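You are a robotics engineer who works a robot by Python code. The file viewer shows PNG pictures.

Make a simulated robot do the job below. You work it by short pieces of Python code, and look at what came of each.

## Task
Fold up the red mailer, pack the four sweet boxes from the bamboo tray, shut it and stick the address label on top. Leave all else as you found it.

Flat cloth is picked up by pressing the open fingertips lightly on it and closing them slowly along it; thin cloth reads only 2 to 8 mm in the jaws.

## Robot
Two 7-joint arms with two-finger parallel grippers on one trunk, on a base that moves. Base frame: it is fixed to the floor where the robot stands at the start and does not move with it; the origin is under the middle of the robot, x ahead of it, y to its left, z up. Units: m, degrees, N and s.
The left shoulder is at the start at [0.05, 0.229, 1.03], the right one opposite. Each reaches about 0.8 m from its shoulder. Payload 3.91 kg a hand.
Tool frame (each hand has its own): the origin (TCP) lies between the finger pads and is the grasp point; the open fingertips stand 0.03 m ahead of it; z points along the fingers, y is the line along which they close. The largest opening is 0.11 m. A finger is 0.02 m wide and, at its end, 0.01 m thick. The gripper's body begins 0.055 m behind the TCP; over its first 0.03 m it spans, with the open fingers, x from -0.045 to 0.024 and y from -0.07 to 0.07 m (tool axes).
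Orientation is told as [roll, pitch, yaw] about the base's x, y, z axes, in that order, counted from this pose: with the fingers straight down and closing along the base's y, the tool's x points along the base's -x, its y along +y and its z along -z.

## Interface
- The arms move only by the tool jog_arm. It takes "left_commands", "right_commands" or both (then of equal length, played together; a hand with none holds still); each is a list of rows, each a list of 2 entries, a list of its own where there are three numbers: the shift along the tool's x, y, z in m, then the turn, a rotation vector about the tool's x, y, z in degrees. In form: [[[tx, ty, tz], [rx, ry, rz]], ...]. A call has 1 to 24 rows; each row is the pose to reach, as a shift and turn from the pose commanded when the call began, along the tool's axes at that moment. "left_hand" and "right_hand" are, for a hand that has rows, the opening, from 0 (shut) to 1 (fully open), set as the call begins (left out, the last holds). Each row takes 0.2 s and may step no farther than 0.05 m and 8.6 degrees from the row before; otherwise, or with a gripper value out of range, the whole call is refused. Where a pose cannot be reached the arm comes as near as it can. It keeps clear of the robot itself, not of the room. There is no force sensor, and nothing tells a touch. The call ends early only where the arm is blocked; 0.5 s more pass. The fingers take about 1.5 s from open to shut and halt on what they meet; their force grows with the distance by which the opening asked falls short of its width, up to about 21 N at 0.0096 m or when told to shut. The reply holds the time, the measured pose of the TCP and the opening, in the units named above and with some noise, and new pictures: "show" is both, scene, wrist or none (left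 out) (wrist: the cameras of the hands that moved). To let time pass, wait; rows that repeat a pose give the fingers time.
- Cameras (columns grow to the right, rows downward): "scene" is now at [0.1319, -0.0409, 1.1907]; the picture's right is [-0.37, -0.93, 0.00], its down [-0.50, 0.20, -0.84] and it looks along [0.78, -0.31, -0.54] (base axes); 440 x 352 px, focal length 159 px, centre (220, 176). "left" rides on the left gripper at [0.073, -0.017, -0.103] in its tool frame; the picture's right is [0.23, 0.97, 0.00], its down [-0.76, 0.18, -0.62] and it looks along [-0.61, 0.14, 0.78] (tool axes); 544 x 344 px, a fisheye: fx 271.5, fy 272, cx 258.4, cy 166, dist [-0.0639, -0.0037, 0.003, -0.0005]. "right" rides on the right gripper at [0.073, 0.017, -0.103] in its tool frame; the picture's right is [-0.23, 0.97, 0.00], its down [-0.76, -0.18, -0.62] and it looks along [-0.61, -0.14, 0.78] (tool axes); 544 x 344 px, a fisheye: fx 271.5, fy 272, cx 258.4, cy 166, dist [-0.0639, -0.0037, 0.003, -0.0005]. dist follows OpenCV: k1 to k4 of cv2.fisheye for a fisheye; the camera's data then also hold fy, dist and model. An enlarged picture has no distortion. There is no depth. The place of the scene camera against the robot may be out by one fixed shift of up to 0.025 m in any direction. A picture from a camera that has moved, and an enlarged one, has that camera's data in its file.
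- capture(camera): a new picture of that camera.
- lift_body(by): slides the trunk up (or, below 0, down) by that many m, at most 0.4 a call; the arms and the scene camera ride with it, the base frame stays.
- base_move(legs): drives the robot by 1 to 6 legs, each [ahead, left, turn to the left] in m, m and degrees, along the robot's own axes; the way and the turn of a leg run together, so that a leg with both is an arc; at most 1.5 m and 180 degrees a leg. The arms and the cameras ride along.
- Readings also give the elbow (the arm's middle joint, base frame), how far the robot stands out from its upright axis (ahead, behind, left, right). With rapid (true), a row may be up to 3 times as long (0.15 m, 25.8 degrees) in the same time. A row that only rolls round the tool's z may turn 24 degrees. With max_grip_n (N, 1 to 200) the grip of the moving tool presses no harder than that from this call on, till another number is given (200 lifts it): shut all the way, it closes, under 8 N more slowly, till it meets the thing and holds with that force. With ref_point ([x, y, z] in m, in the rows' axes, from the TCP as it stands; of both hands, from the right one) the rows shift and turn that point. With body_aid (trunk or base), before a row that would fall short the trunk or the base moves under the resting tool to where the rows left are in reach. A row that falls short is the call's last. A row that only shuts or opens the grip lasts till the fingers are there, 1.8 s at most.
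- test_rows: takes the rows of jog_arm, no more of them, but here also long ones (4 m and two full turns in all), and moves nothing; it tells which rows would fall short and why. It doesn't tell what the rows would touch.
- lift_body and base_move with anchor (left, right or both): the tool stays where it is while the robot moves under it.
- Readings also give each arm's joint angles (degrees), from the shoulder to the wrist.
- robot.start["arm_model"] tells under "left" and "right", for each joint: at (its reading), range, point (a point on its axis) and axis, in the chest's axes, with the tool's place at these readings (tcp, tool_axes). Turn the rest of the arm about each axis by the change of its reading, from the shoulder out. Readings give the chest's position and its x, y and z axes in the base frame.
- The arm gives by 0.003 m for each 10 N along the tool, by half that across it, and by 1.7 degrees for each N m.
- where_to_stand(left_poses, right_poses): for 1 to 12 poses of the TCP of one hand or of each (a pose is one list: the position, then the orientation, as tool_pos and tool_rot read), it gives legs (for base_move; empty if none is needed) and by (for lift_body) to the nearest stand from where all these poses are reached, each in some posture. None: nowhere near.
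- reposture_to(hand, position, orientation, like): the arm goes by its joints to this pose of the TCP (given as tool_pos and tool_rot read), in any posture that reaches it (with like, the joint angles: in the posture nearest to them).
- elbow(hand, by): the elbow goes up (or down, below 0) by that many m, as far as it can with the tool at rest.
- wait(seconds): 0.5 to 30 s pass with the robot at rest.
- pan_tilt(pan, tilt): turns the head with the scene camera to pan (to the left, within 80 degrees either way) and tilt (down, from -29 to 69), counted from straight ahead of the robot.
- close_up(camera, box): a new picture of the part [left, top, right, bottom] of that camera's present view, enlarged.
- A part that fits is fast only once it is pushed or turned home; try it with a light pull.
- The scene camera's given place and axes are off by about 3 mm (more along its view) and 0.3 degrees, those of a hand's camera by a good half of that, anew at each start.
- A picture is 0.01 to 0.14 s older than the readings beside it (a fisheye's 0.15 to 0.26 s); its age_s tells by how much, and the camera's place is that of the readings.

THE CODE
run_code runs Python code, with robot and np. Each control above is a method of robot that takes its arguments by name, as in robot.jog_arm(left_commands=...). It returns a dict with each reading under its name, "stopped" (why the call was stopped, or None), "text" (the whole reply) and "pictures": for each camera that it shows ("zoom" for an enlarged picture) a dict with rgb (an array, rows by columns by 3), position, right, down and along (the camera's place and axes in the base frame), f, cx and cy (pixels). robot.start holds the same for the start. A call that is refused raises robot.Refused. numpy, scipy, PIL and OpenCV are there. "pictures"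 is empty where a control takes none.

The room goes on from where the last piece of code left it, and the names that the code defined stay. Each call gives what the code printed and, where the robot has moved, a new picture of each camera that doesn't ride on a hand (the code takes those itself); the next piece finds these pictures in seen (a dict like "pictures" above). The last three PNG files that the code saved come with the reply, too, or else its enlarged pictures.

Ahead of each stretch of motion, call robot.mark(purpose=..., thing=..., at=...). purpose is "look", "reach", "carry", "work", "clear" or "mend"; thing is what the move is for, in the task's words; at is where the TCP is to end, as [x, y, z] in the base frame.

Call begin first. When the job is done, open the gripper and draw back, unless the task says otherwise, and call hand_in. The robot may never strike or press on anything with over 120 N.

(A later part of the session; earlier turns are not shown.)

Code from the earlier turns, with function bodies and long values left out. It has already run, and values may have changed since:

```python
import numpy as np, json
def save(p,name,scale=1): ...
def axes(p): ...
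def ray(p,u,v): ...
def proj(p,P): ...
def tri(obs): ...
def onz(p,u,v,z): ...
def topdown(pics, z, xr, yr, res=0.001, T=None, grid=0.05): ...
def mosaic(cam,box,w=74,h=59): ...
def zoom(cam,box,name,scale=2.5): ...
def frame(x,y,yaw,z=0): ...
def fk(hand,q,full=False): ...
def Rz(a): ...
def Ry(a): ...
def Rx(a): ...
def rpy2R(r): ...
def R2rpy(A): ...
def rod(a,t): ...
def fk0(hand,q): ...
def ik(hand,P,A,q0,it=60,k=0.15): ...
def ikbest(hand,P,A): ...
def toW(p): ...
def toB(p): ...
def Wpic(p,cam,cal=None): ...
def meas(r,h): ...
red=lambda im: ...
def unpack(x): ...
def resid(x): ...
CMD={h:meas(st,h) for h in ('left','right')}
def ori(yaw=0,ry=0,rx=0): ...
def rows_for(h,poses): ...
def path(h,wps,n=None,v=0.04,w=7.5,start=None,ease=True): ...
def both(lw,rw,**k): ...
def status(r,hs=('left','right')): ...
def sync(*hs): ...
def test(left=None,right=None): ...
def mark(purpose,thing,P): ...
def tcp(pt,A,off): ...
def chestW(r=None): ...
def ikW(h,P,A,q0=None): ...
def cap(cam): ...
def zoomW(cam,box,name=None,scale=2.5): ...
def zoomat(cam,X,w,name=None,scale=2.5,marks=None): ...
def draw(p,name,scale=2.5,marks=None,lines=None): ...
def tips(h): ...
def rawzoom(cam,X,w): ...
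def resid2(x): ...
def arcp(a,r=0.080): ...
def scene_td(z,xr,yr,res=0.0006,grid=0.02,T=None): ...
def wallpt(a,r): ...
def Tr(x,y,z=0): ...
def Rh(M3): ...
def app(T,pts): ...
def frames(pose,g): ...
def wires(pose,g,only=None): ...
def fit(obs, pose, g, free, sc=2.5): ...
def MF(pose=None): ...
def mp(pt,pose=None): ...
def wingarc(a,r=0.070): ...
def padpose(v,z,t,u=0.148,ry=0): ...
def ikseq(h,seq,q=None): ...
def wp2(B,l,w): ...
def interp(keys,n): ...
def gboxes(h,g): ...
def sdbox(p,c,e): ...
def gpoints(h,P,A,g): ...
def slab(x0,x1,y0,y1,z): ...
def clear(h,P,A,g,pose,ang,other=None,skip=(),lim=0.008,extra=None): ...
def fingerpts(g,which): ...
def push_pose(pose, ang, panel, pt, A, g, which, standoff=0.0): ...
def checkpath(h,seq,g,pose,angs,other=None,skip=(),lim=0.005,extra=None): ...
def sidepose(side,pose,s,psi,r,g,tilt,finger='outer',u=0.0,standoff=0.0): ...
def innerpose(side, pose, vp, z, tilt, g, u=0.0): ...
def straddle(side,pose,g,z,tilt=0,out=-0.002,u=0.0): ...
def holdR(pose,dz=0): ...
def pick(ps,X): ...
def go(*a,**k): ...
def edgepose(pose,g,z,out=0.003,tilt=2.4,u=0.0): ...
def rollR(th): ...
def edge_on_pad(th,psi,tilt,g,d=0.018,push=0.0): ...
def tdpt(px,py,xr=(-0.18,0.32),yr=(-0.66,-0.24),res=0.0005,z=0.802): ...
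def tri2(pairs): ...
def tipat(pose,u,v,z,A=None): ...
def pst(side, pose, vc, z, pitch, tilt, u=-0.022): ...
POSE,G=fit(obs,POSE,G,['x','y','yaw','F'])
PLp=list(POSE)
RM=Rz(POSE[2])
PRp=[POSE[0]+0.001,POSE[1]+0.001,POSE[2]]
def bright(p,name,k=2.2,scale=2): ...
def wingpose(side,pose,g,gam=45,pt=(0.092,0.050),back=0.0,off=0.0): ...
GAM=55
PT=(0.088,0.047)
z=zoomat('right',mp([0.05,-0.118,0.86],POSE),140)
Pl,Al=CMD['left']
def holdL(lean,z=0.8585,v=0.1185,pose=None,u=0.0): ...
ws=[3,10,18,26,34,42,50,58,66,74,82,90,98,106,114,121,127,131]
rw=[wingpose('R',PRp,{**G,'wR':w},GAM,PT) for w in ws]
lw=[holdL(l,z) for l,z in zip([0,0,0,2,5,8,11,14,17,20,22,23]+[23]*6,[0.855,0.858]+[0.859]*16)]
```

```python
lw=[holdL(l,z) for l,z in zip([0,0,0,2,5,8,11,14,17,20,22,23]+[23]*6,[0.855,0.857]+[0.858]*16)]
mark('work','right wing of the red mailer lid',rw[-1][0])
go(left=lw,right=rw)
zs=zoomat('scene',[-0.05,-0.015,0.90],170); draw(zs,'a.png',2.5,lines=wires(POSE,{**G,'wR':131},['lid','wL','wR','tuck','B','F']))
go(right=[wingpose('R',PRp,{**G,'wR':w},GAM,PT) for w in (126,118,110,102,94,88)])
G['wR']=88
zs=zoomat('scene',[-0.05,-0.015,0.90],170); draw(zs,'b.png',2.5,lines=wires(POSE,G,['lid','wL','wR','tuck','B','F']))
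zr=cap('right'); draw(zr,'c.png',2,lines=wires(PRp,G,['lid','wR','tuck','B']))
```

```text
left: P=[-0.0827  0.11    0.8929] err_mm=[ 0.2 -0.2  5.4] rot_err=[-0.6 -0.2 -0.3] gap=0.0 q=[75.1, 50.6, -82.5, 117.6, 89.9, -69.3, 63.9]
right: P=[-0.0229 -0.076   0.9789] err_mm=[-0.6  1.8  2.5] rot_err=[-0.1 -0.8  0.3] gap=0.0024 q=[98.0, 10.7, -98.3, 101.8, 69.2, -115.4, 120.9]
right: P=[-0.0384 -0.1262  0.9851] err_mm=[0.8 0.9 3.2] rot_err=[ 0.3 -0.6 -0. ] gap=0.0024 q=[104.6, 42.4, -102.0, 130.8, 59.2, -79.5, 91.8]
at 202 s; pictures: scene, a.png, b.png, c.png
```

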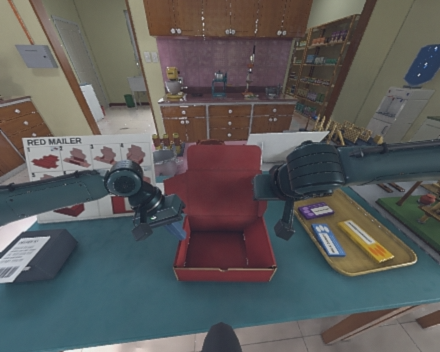

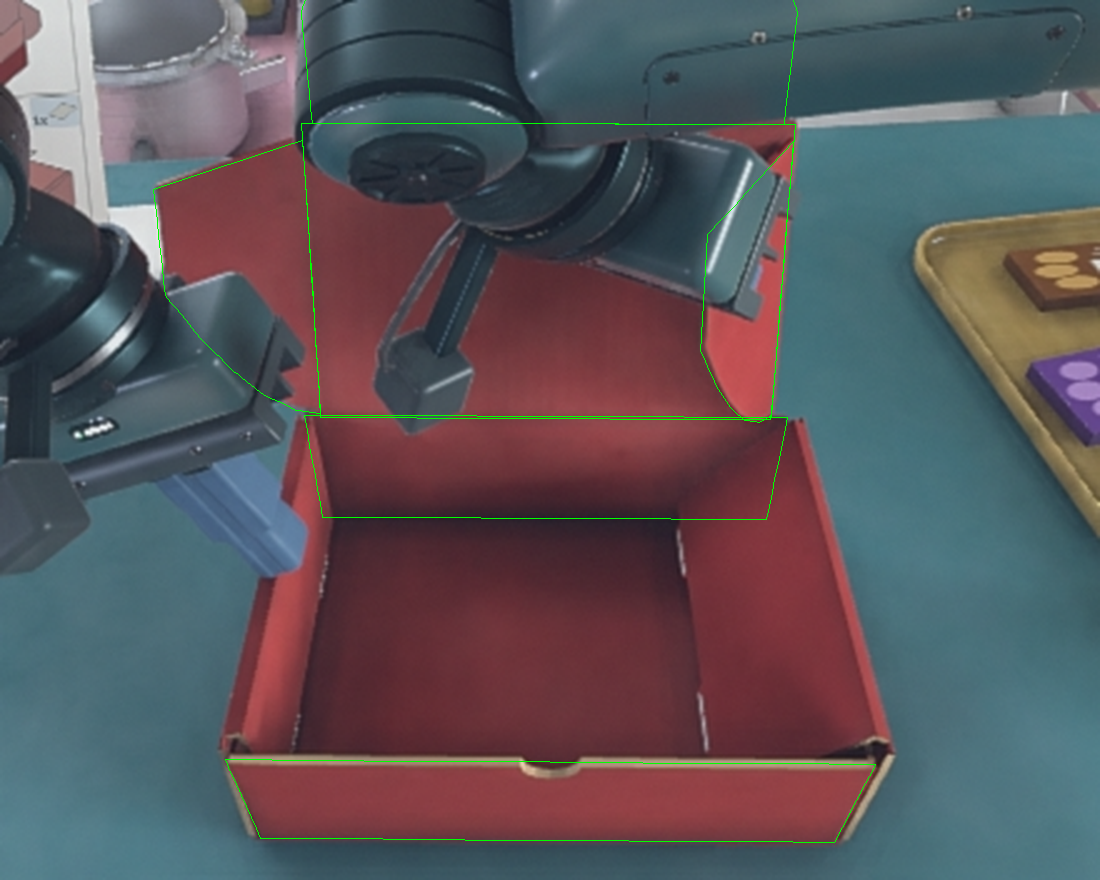

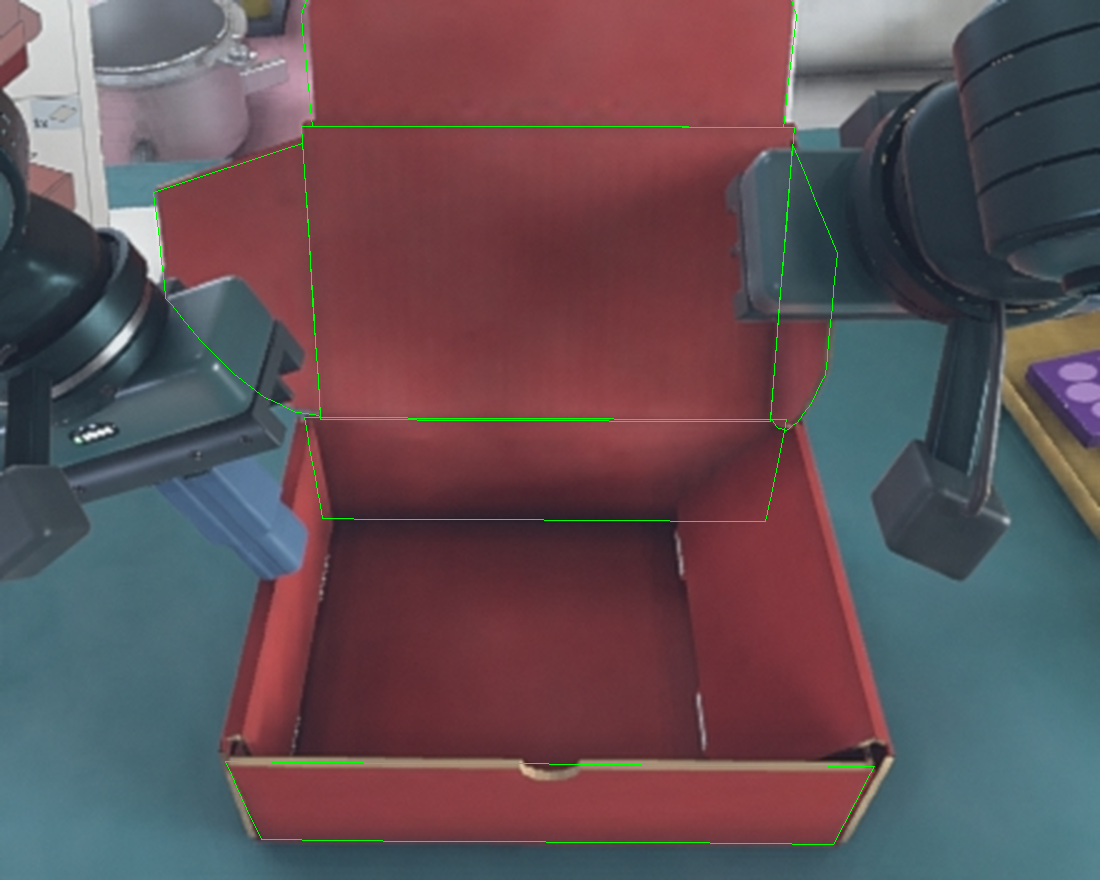

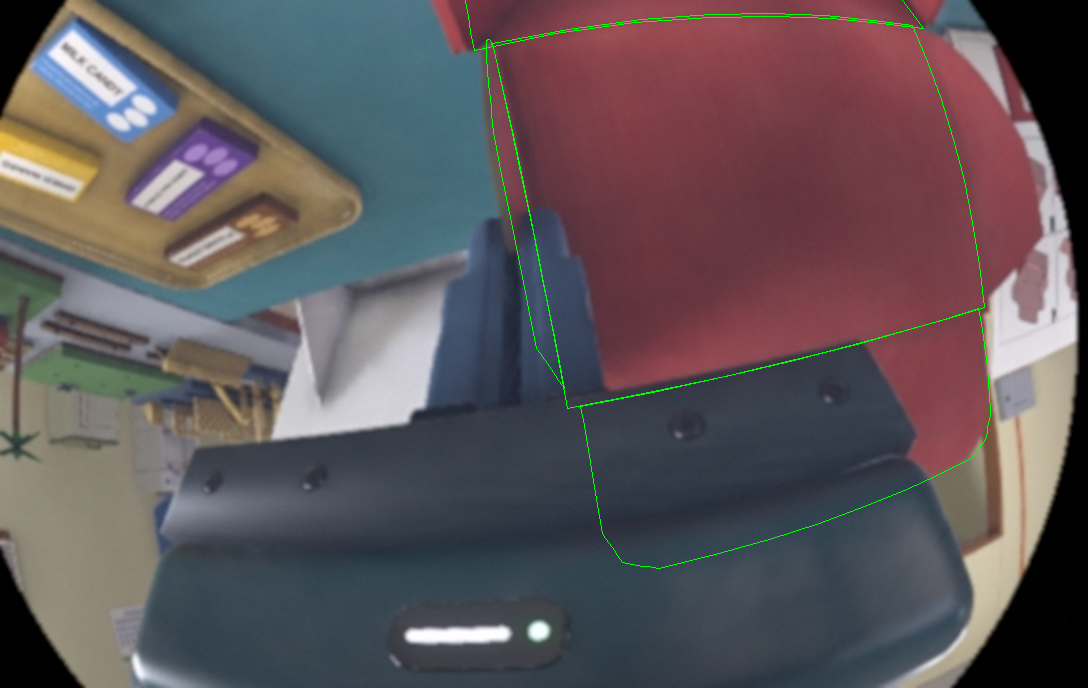

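```python
G2={**G,'B':88,'lid':-8}
Lw=wingpose('L',PLp,G2,GAM,PT); Lw0=(Lw[0]+RM@[0,0.040,0],Lw[1])
Pl,Al=CMD['left']
l0=(Pl+[0,0.004,0.014],Al)
mid=(np.array([-0.055,0.185,0.935]),RM@ori(-40,ry=6,rx=-38))
lw=[(Pl+[0,0,0.006],Al)]+path('left',[l0,mid,Lw0],w=8.3,start=(Pl+[0,0,0.006],Al))
n=len(lw); rw=[wingpose('R',PRp,{**G,'B':b,'lid':l},GAM,PT) for b,l in zip(np.linspace(88.5,88,n),np.r_[-17,-17,-17,np.linspace(-16.5,-8,n-6),-8,-8,-8])]
rw=[(P+[0,0,0.0015*min(1,i/4)],A) for i,(P,A) in enumerate(rw)]
checkpath('left',lw[2:]+[Lw],0.03,PLp,G2,lim=0.03)
print(n,Lw0[0]); test(left=lw+[Lw],right=rw)
for x in ikseq('left',[Lw0,Lw]): print(x)
twl=[{**G2,'wL':w,'lid':l} for w,l in ((0,-8),(15,-10),(30,-14),(60,-17),(90,-17),(110,-17),(131,-17))]
checkpath('left',[wingpose('L',PLp,g,GAM,PT) for g in twl],0.003,PLp,twl,(*tipat(PRp,-0.01,-0.117,0.86),0),skip=('wL',),lim=0.03)
```

```text
left 6 ['f+tip/wL:29']
left 7 ['f+tip/wL:19']
left 8 ['f+tip/wL:14']
left 9 ['f+tip/wL:12']
left 10 ['f+tip/wL:15']
left 11 ['f+tip/wL:19', 'palm/card:29']
left 12 ['f+tip/wL:15']
14 [0.0157 0.2066 0.963 ]
TEST 15 every row is in reach
(array([ 57.,  51., -48.,  82., 121., -85., -60.]), np.float64(0.0), 30)
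(array([ 55.,  46., -45.,  85., 116., -83., -55.]), np.float64(0.0), 32)
left 6 ['f-tip/lid:24', 'j6/other:-29']
at 202 s; pictures: scene
```

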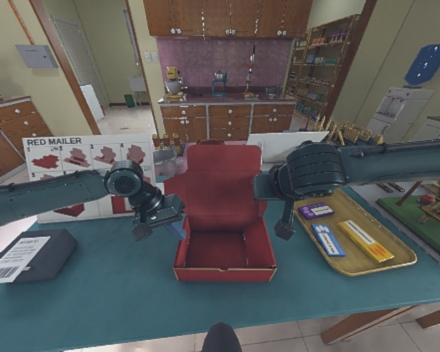

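```python
mid=(np.array([-0.055,0.200,0.935]),RM@ori(-40,ry=6,rx=-38))
lw=[(Pl+[0,0,0.006],Al)]+path('left',[l0,mid,Lw0],w=8.3,start=(Pl+[0,0,0.006],Al))
n=len(lw); rw=[wingpose('R',PRp,{**G,'B':b,'lid':l},GAM,PT) for b,l in zip(np.linspace(88.5,88,n),np.r_[-17,-17,-16.5,-15,-13,-11,-9.2,-8.3,[-8]*(n-8)])]
rw=[(P+[0,0,0.0015*min(1,i/4)],A) for i,(P,A) in enumerate(rw)]
checkpath('left',lw[2:],0.03,PLp,G2,lim=0.015)
mark('reach','left wing of the red mailer lid',Lw[0])
go(left=lw[:2],right=rw[:2],quiet=True)
go(left=lw[2:],right=rw[2:],lh=0.03/0.11)
G=dict(G2)
f=frames(PLp,G)
z=zoomat('left',app(f['wL'],[(0.07,0.06)])[0],150); q=dict(z); q['rgb']=np.clip(z['rgb']*1.4,0,255).astype(np.uint8)
draw(q,'a.png',2,lines=wires(PLp,G,['wL']),marks=app(f['wL'],[(0.065,0.07),(0.118,0.07),(0.002,0)]))
zs=zoomat('scene',[-0.05,0.03,0.90],190); draw(zs,'b.png',2.5,lines=wires(POSE,G,['lid','wL','wR','tuck','B','F']))
```

```text
left 9 ['f+tip/wL:13']
left: P=[0.0148 0.207  0.9618] err_mm=[-0.9  0.4 -1.2] rot_err=[-0.2 -0.  -0.1] gap=0.03 q=[64.4, 54.1, -61.0, 82.6, 128.2, -79.9, -64.0]
right: P=[-0.057  -0.1255  0.9782] err_mm=[-0.8  1.5  1.2] rot_err=[ 0.  -0.6 -0.5] gap=0.0024 q=[102.5, 41.8, -104.9, 138.1, 45.7, -84.4, 100.9]
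at 206 s; pictures: scene, a.png, b.png
```

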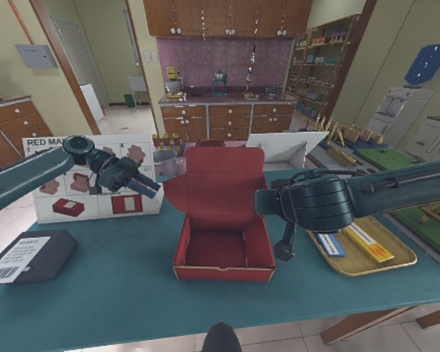

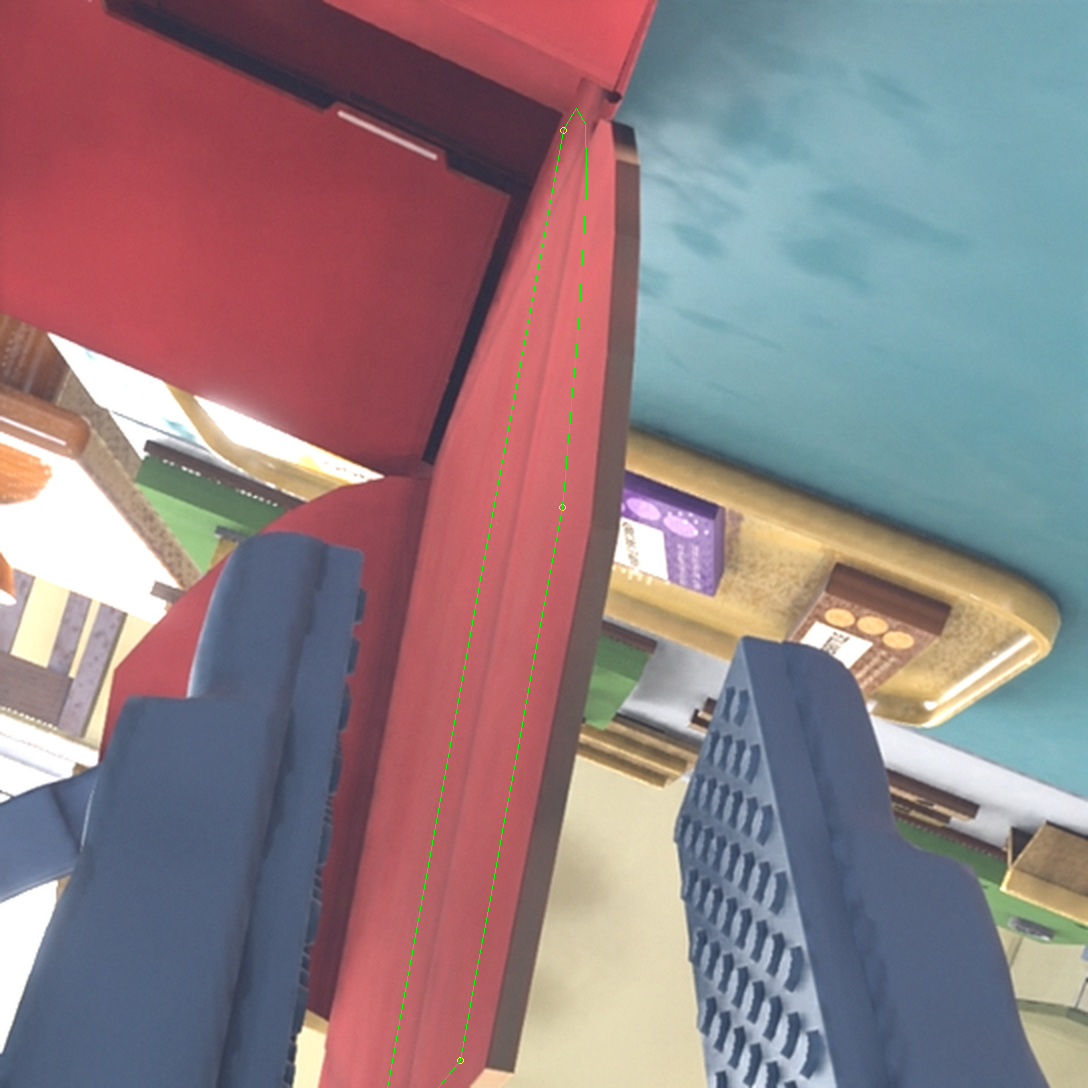

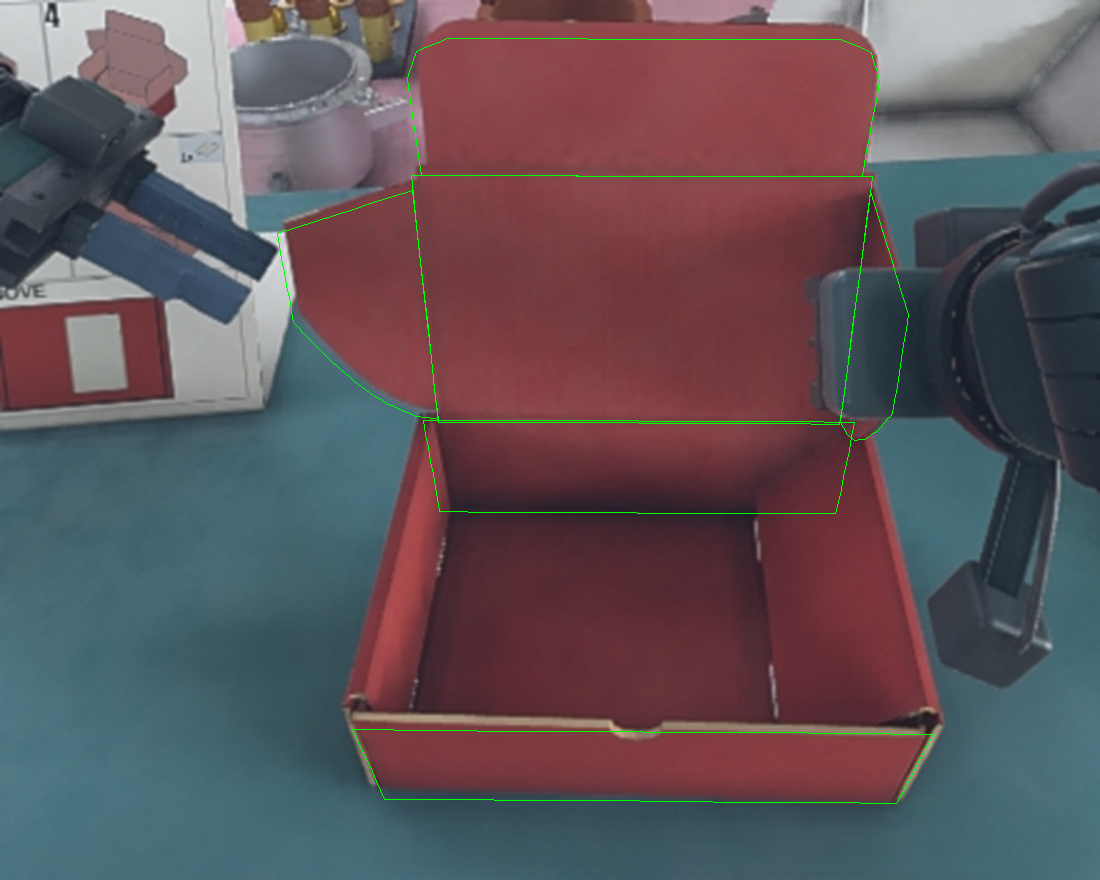

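```python
Lw=wingpose('L',PLp,G,GAM,PT,off=-0.0035)
go(left=path('left',[Lw],n=4),quiet=True)
go(left=[Lw],lh=0)
def holdR_(lean,z=0.8585,v=0.1185,pose=None,u=-0.025,y=0.004):
    pose=pose or PRp; A=Rz(pose[2])@ori(0,rx=lean); return (tcp(mp([u,-v,z],pose),A,[0,-y,0.03]),A)
Pr,Ar=CMD['right']
r1=[(Pr,Ar),(Pr-0.010*Ar[:,2],Ar),(Pr-0.036*Ar[:,2],Ar)]
hv=holdR_(26,0.878,0.121)
r2=path('right',[(np.array([-0.112,-0.150,0.965]),RM@ori(0,ry=-22,rx=12)),hv],start=r1[-1],w=8.2)
Gp={**G,'sR':87,'tR':60,'iR':92}
checkpath('right',r2,[0.02,0.01]+[0]*len(r2),PRp,Gp,(*Lw,0.003),lim=0.012); test(right=r1+r2)
mark('clear','right wing of the red mailer lid',r1[-1][0])
go(right=r1,rh=0.022/0.11,quiet=True)
mark('mend','red mailer right side wall',hv[0])
lw=[wingpose('L',PLp,{**G,'lid':l},GAM,PT,off=o) for l,o in zip(np.linspace(-8,-11,len(r2)),np.linspace(-0.0035,0,len(r2)))]
go(left=lw,right=r2,rh=0)
G['lid']=-11; Gp['lid']=-11
zs=zoomat('scene',[-0.07,-0.02,0.88],170); draw(zs,'b.png',2.5,lines=wires(POSE,Gp,['lid','wL','wR','B','F','sR','iR']))
z=zoomat('scene',mp([-0.075,-0.112,0.86],POSE),30); bright(z,'a.png',1.3,2.5)
zr=zoomat('right',mp([-0.05,-0.118,0.86],POSE),200); draw(zr,'c.png',2,marks=tips('right'),lines=wires(PRp,Gp,['sR','iR']))
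```

```text
left: P=[0.021  0.1669 0.9608] err_mm=[ 2.1  0.3 -1.6] rot_err=[-0.1  0.1 -0.2] gap=0.0025 q=[67.1, 50.7, -64.4, 84.4, 127.5, -75.6, -60.1]
right 0 ['f+tip/wR:10']
TEST 11 every row is in reach
left: P=[0.0216 0.1667 0.9605] err_mm=[ 0.7  0.1 -1.4] rot_err=[-0.2  0.2 -0. ] gap=0.0021 q=[67.1, 49.5, -64.8, 82.3, 128.1, -77.1, -58.9]
right: P=[-0.1075 -0.1443  0.9048] err_mm=[ 1.  -0.1 -1.9] rot_err=[-0.  -0.3 -0.3] gap=0.0 q=[89.0, 59.5, -97.9, 124.8, 96.0, -59.4, 62.5]
at 212 s; pictures: scene, b.png, a.png, c.png
```

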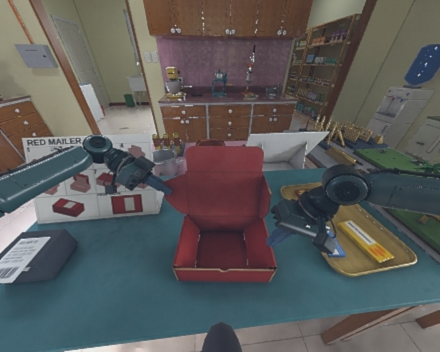

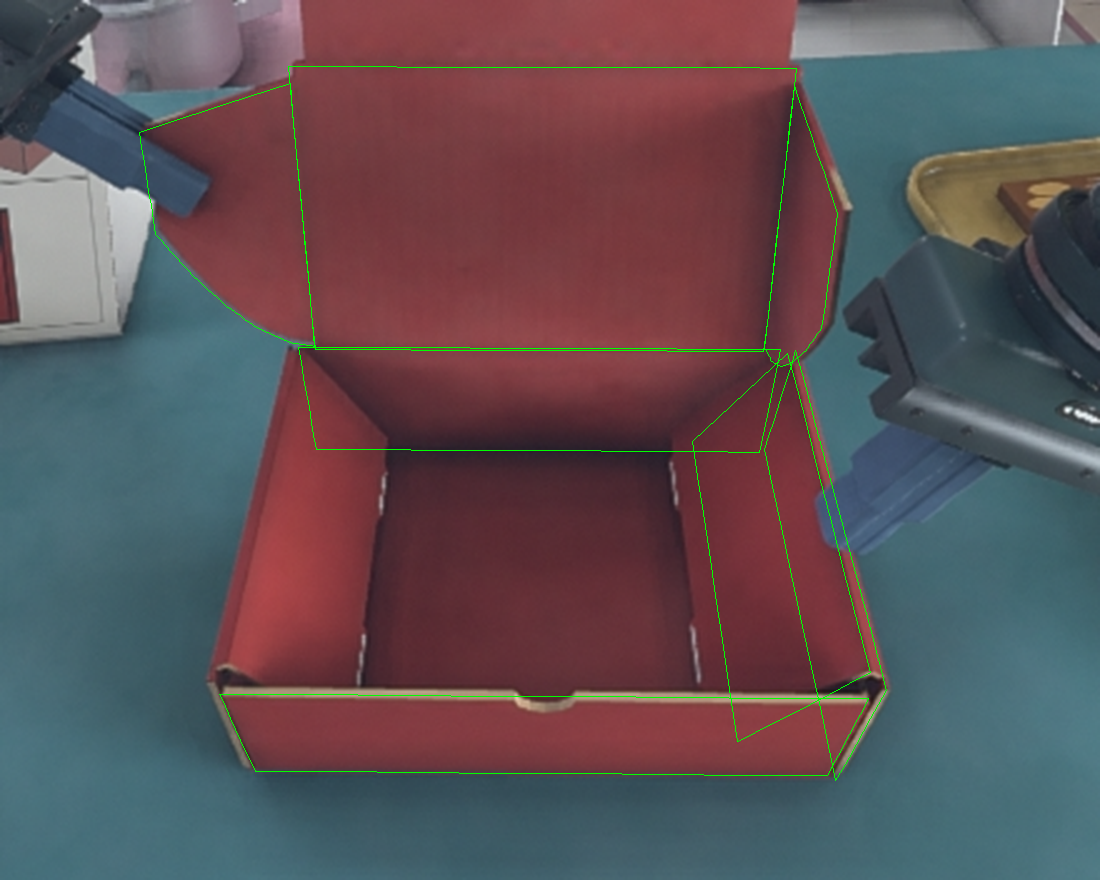

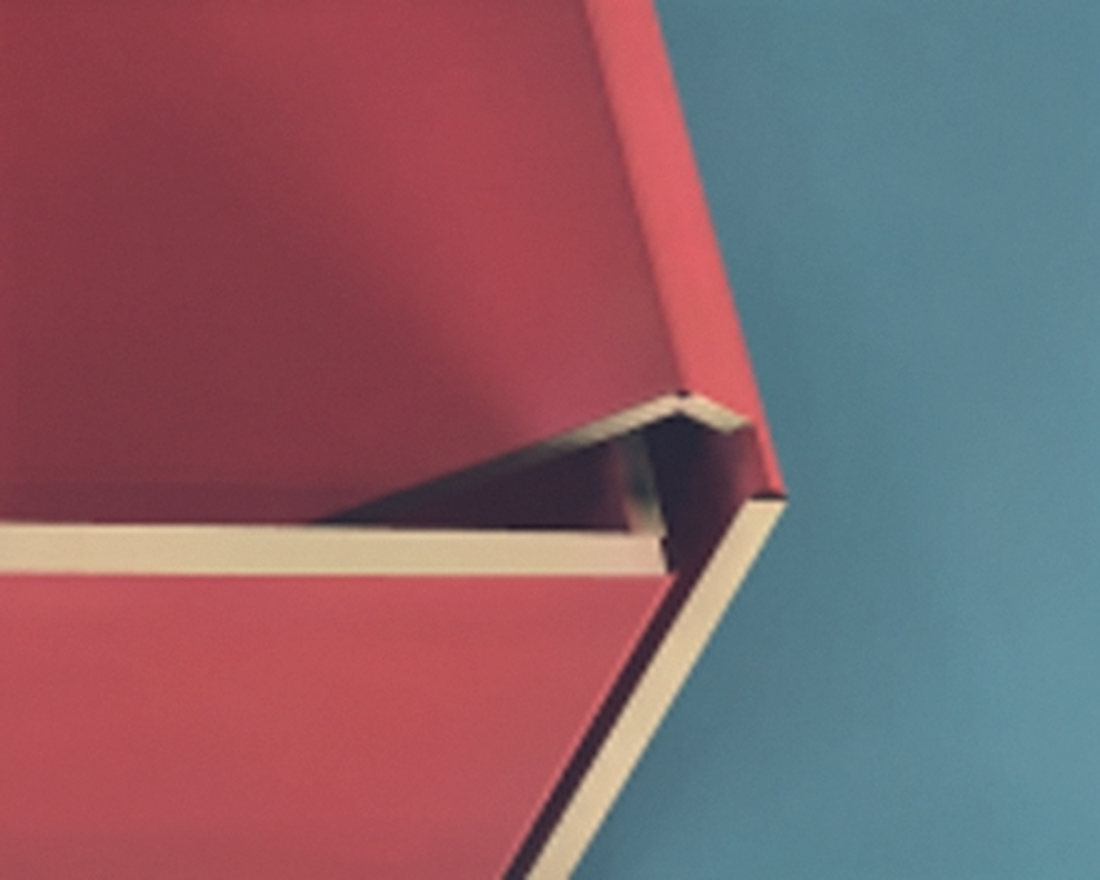

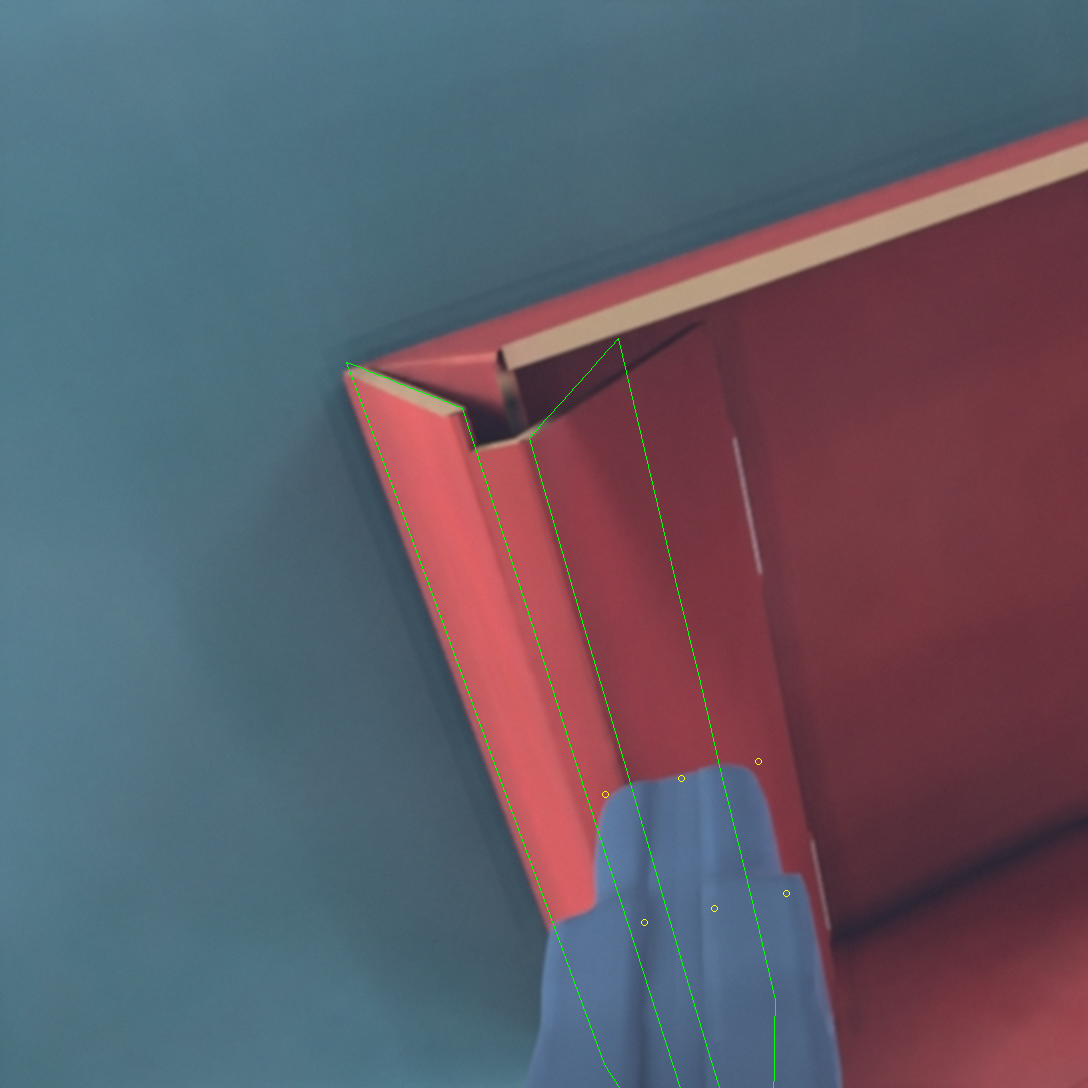

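```python
rows=[holdR_(26,z,v,y=0.003) for z,v in ((0.870,0.1215),(0.864,0.121),(0.860,0.119),(0.857,0.1165))]
mark('mend','red mailer right side wall',rows[-1][0])
go(right=rows)
z=zoomat('scene',mp([-0.075,-0.112,0.86],POSE),30); bright(z,'a.png',1.3,2.5)
zr=zoomat('right',mp([-0.05,-0.118,0.86],POSE),200); draw(zr,'c.png',2,marks=tips('right'))
z=zoomat('left',mp([0.0,-0.10,0.83],POSE),100); bright(z,'b.png',1.3)
```

```text
right: P=[-0.1084 -0.1392  0.8925] err_mm=[0.2 1.4 7.2] rot_err=[ 0.4 -0.5 -0.4] gap=0.0 q=[89.9, 58.6, -101.3, 124.5, 95.1, -56.5, 62.6]
at 213 s; pictures: scene, a.png, c.png, b.png
```

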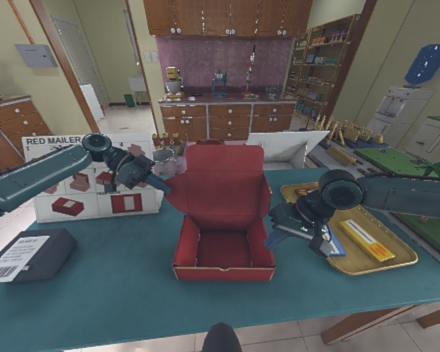

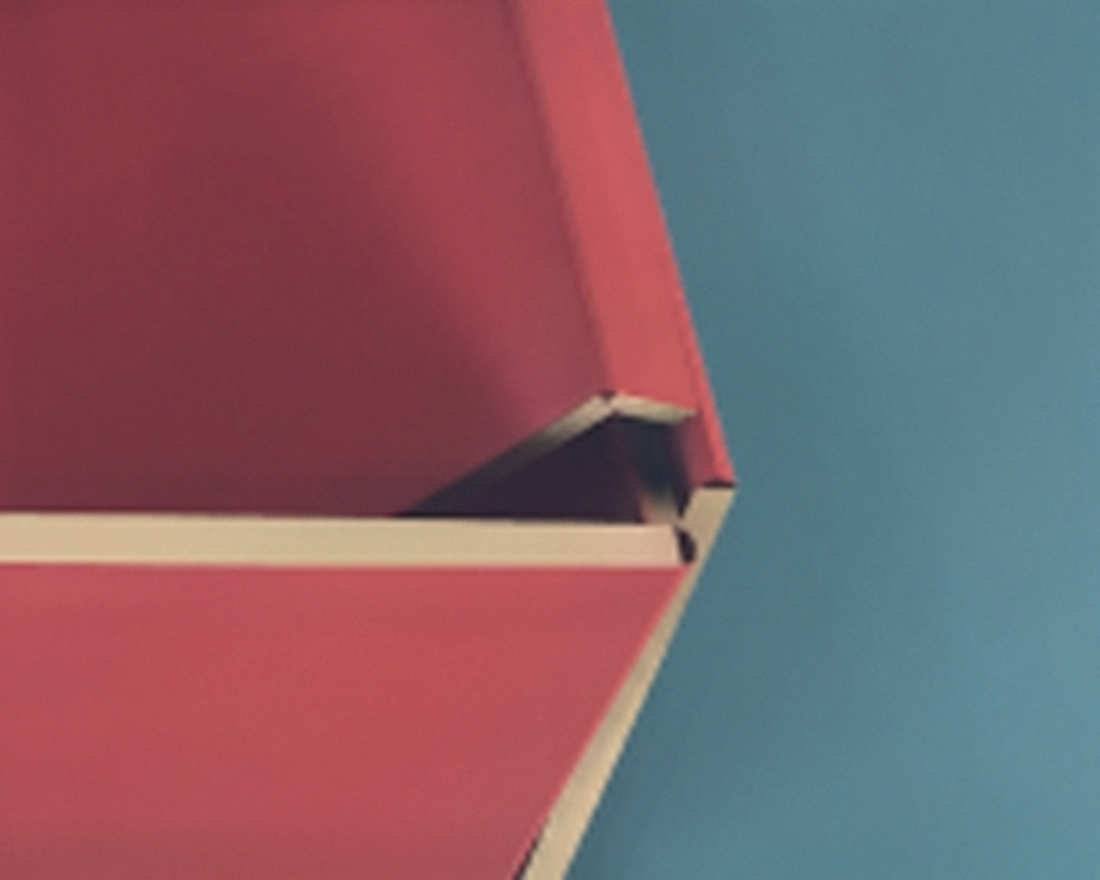

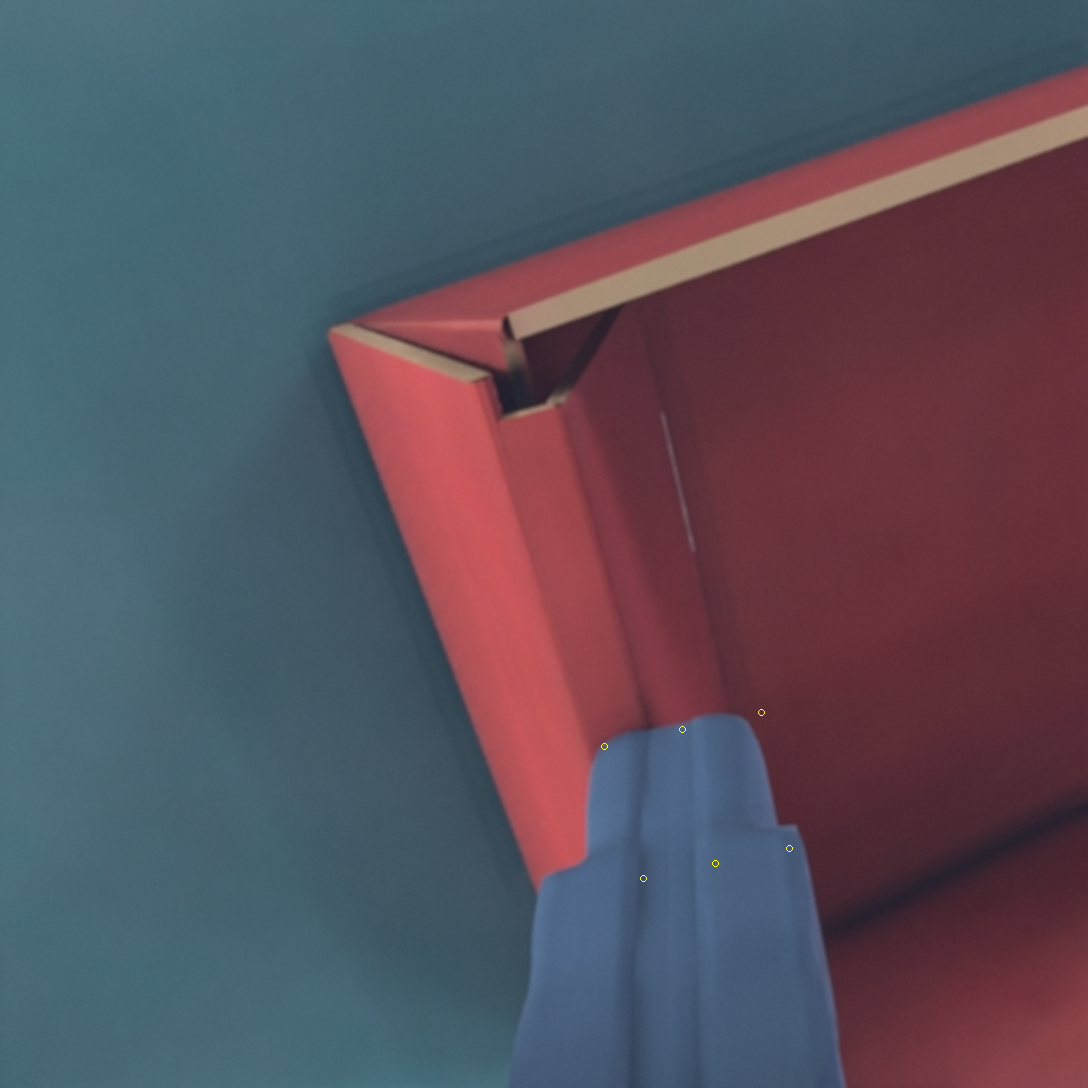

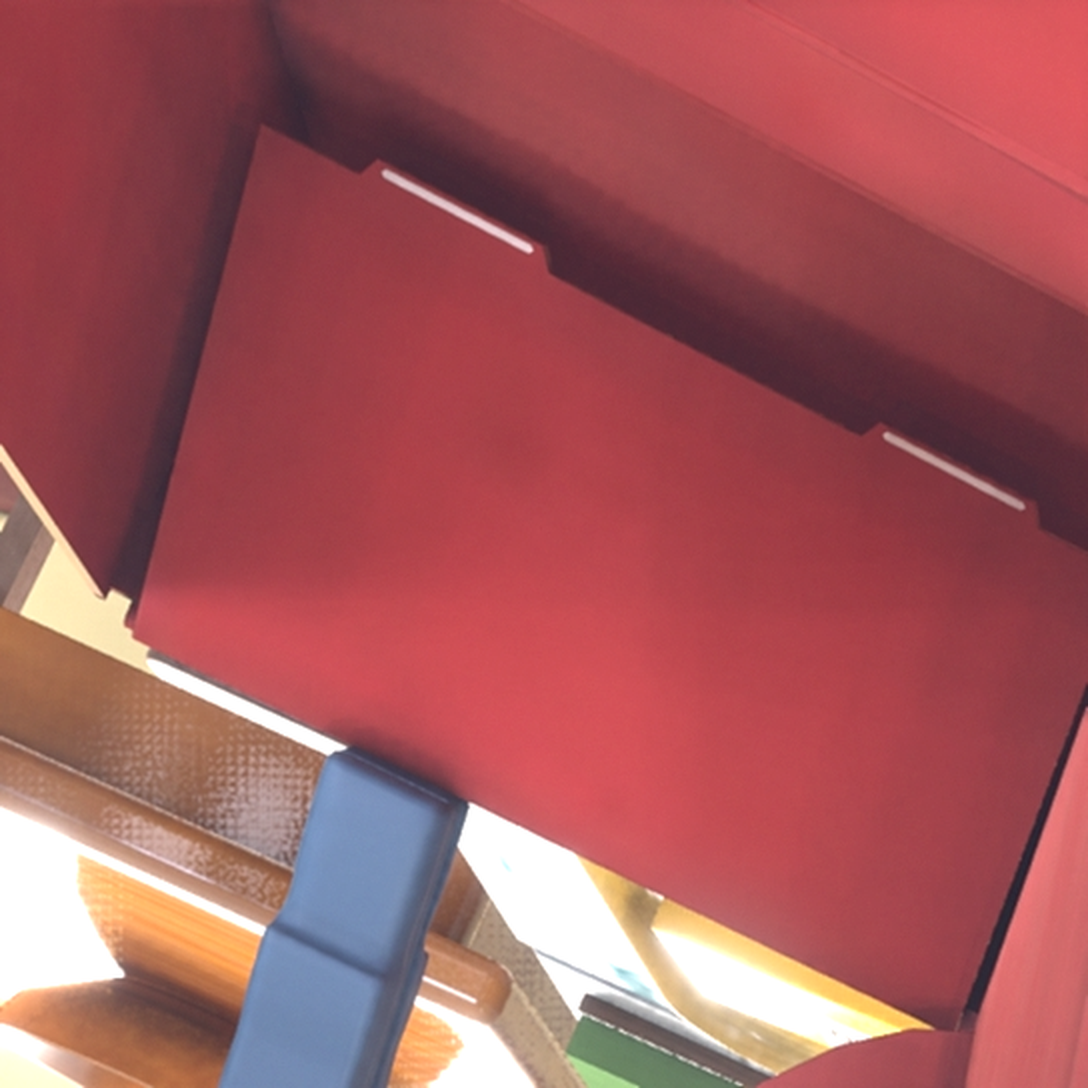

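```python
ws=[3,10,18,26,34,42,50,58,66,74,82,90,98,106,114,121,128,132]
ls=np.interp(ws,[0,45],[-11,-17])
lw=[wingpose('L',PLp,{**G,'wL':w,'lid':l},GAM,PT) for w,l in zip(ws,ls)]
lw=[(P+RM@[0.001,0,0.0005],A) for P,A in lw]
Pr,Ar=CMD['right']
checkpath('left',lw[-4:],0.003,PLp,[{**G,'wL':w,'lid':-17} for w in ws[-4:]],(Pr,Ar,0),skip=('wL',),lim=0.02)
test(left=lw)
mark('work','left wing of the red mailer lid',lw[-1][0])
go(left=lw,right=[(Pr+[0,0,0.002],Ar)])
G['lid']=-17
zs=zoomat('scene',[-0.05,-0.015,0.90],170); draw(zs,'a.png',2.5,lines=wires(POSE,{**G,'wL':132},['lid','wL','wR','tuck','B','F']))
lw=[wingpose('L',PLp,{**G,'wL':w},GAM,PT) for w in (127,119,111,103,95,88)]
go(left=[(P+RM@[0.001,0,0.0005],A) for P,A in lw])
G['wL']=88
zs=zoomat('scene',[-0.05,-0.015,0.90],170); draw(zs,'b.png',2.5,lines=wires(POSE,G,['lid','wL','wR','tuck','B','F']))
```

```text
TEST 18 every row is in reach
left: P=[-0.0186  0.0479  0.9768] err_mm=[0.4 0.5 0.1] rot_err=[ 0.4  0.2 -0.2] gap=0.0021 q=[99.5, 6.1, -100.3, 96.6, 72.5, -113.7, 120.5]
right: P=[-0.108  -0.1393  0.8926] err_mm=[0.5 1.3 5.3] rot_err=[ 0.4 -0.5 -0.5] gap=0.0 q=[89.0, 58.6, -100.7, 124.3, 94.5, -56.6, 62.8]
left: P=[-0.036   0.0976  0.9829] err_mm=[-0.  -0.3  0.2] rot_err=[-0.2  0.  -0.1] gap=0.0021 q=[106.2, 37.8, -102.6, 127.9, 62.2, -79.0, 92.7]
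at 219 s; pictures: scene, a.png, b.png
```

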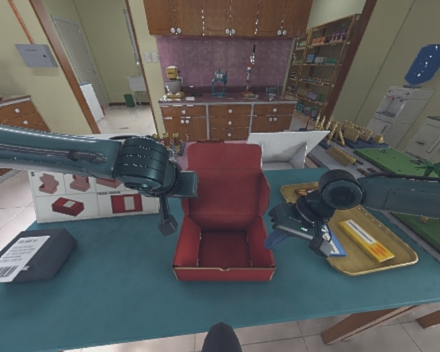

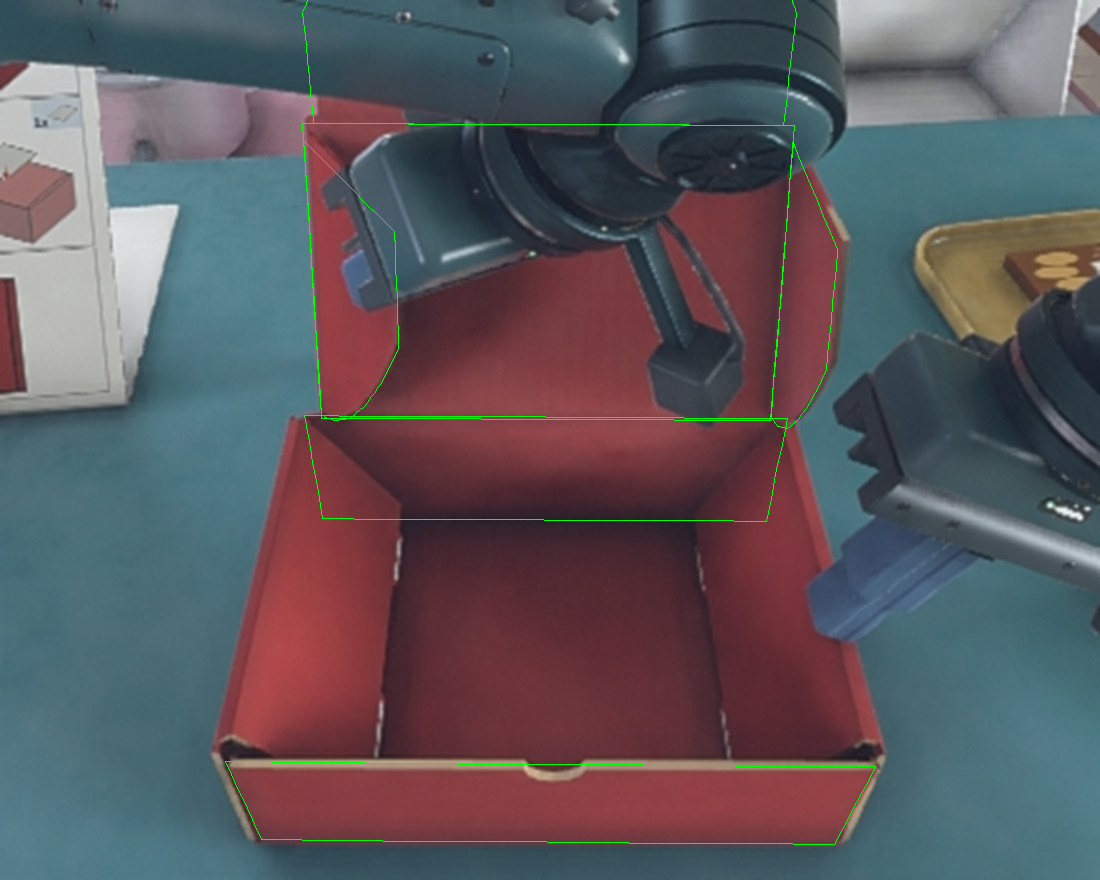

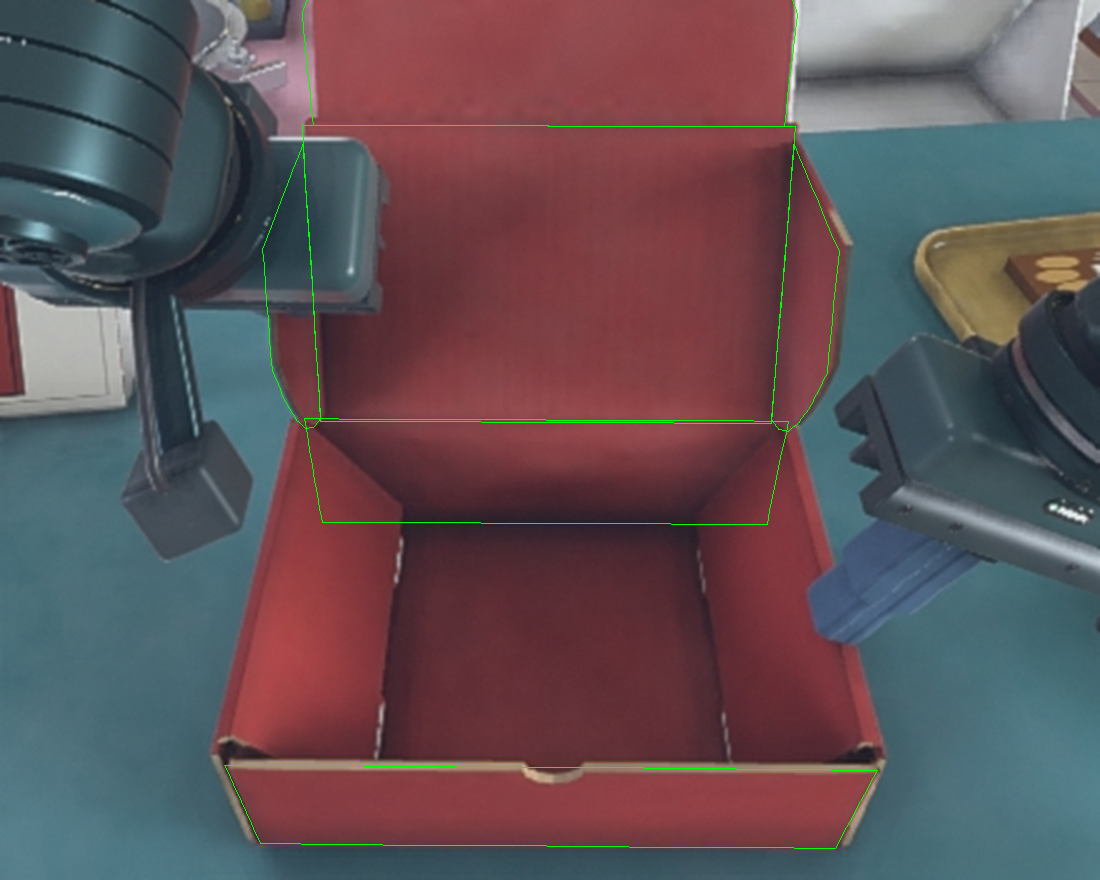

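```python
rows=[holdR_(l,z,0.1160,y=0.003) for l,z in ((20,0.859),(12,0.859),(4,0.858),(-2,0.857),(-4,0.856))]
checkpath('right',rows,0,PRp,G,(*CMD['left'],0.003),skip=('tR','iR','sR','eFR'),lim=0.015)
mark('mend','red mailer right side wall',rows[-1][0])
go(right=rows)
z=zoomat('scene',mp([-0.075,-0.112,0.86],POSE),30); bright(z,'a.png',1.3,2.5)
zr=zoomat('right',mp([-0.05,-0.118,0.86],POSE),200); draw(zr,'c.png',2,marks=tips('right'))
z=zoomat('left',mp([0.0,-0.10,0.83],POSE),100); bright(z,'b.png',1.3)
```

```text
right: P=[-0.1066 -0.1236  0.8913] err_mm=[1.8 1.  5.6] rot_err=[ 0.2 -0.3  0. ] gap=0.0 q=[96.8, 35.9, -105.7, 119.5, 88.4, -80.8, 83.3]
at 221 s; pictures: scene, a.png, c.png, b.png
```

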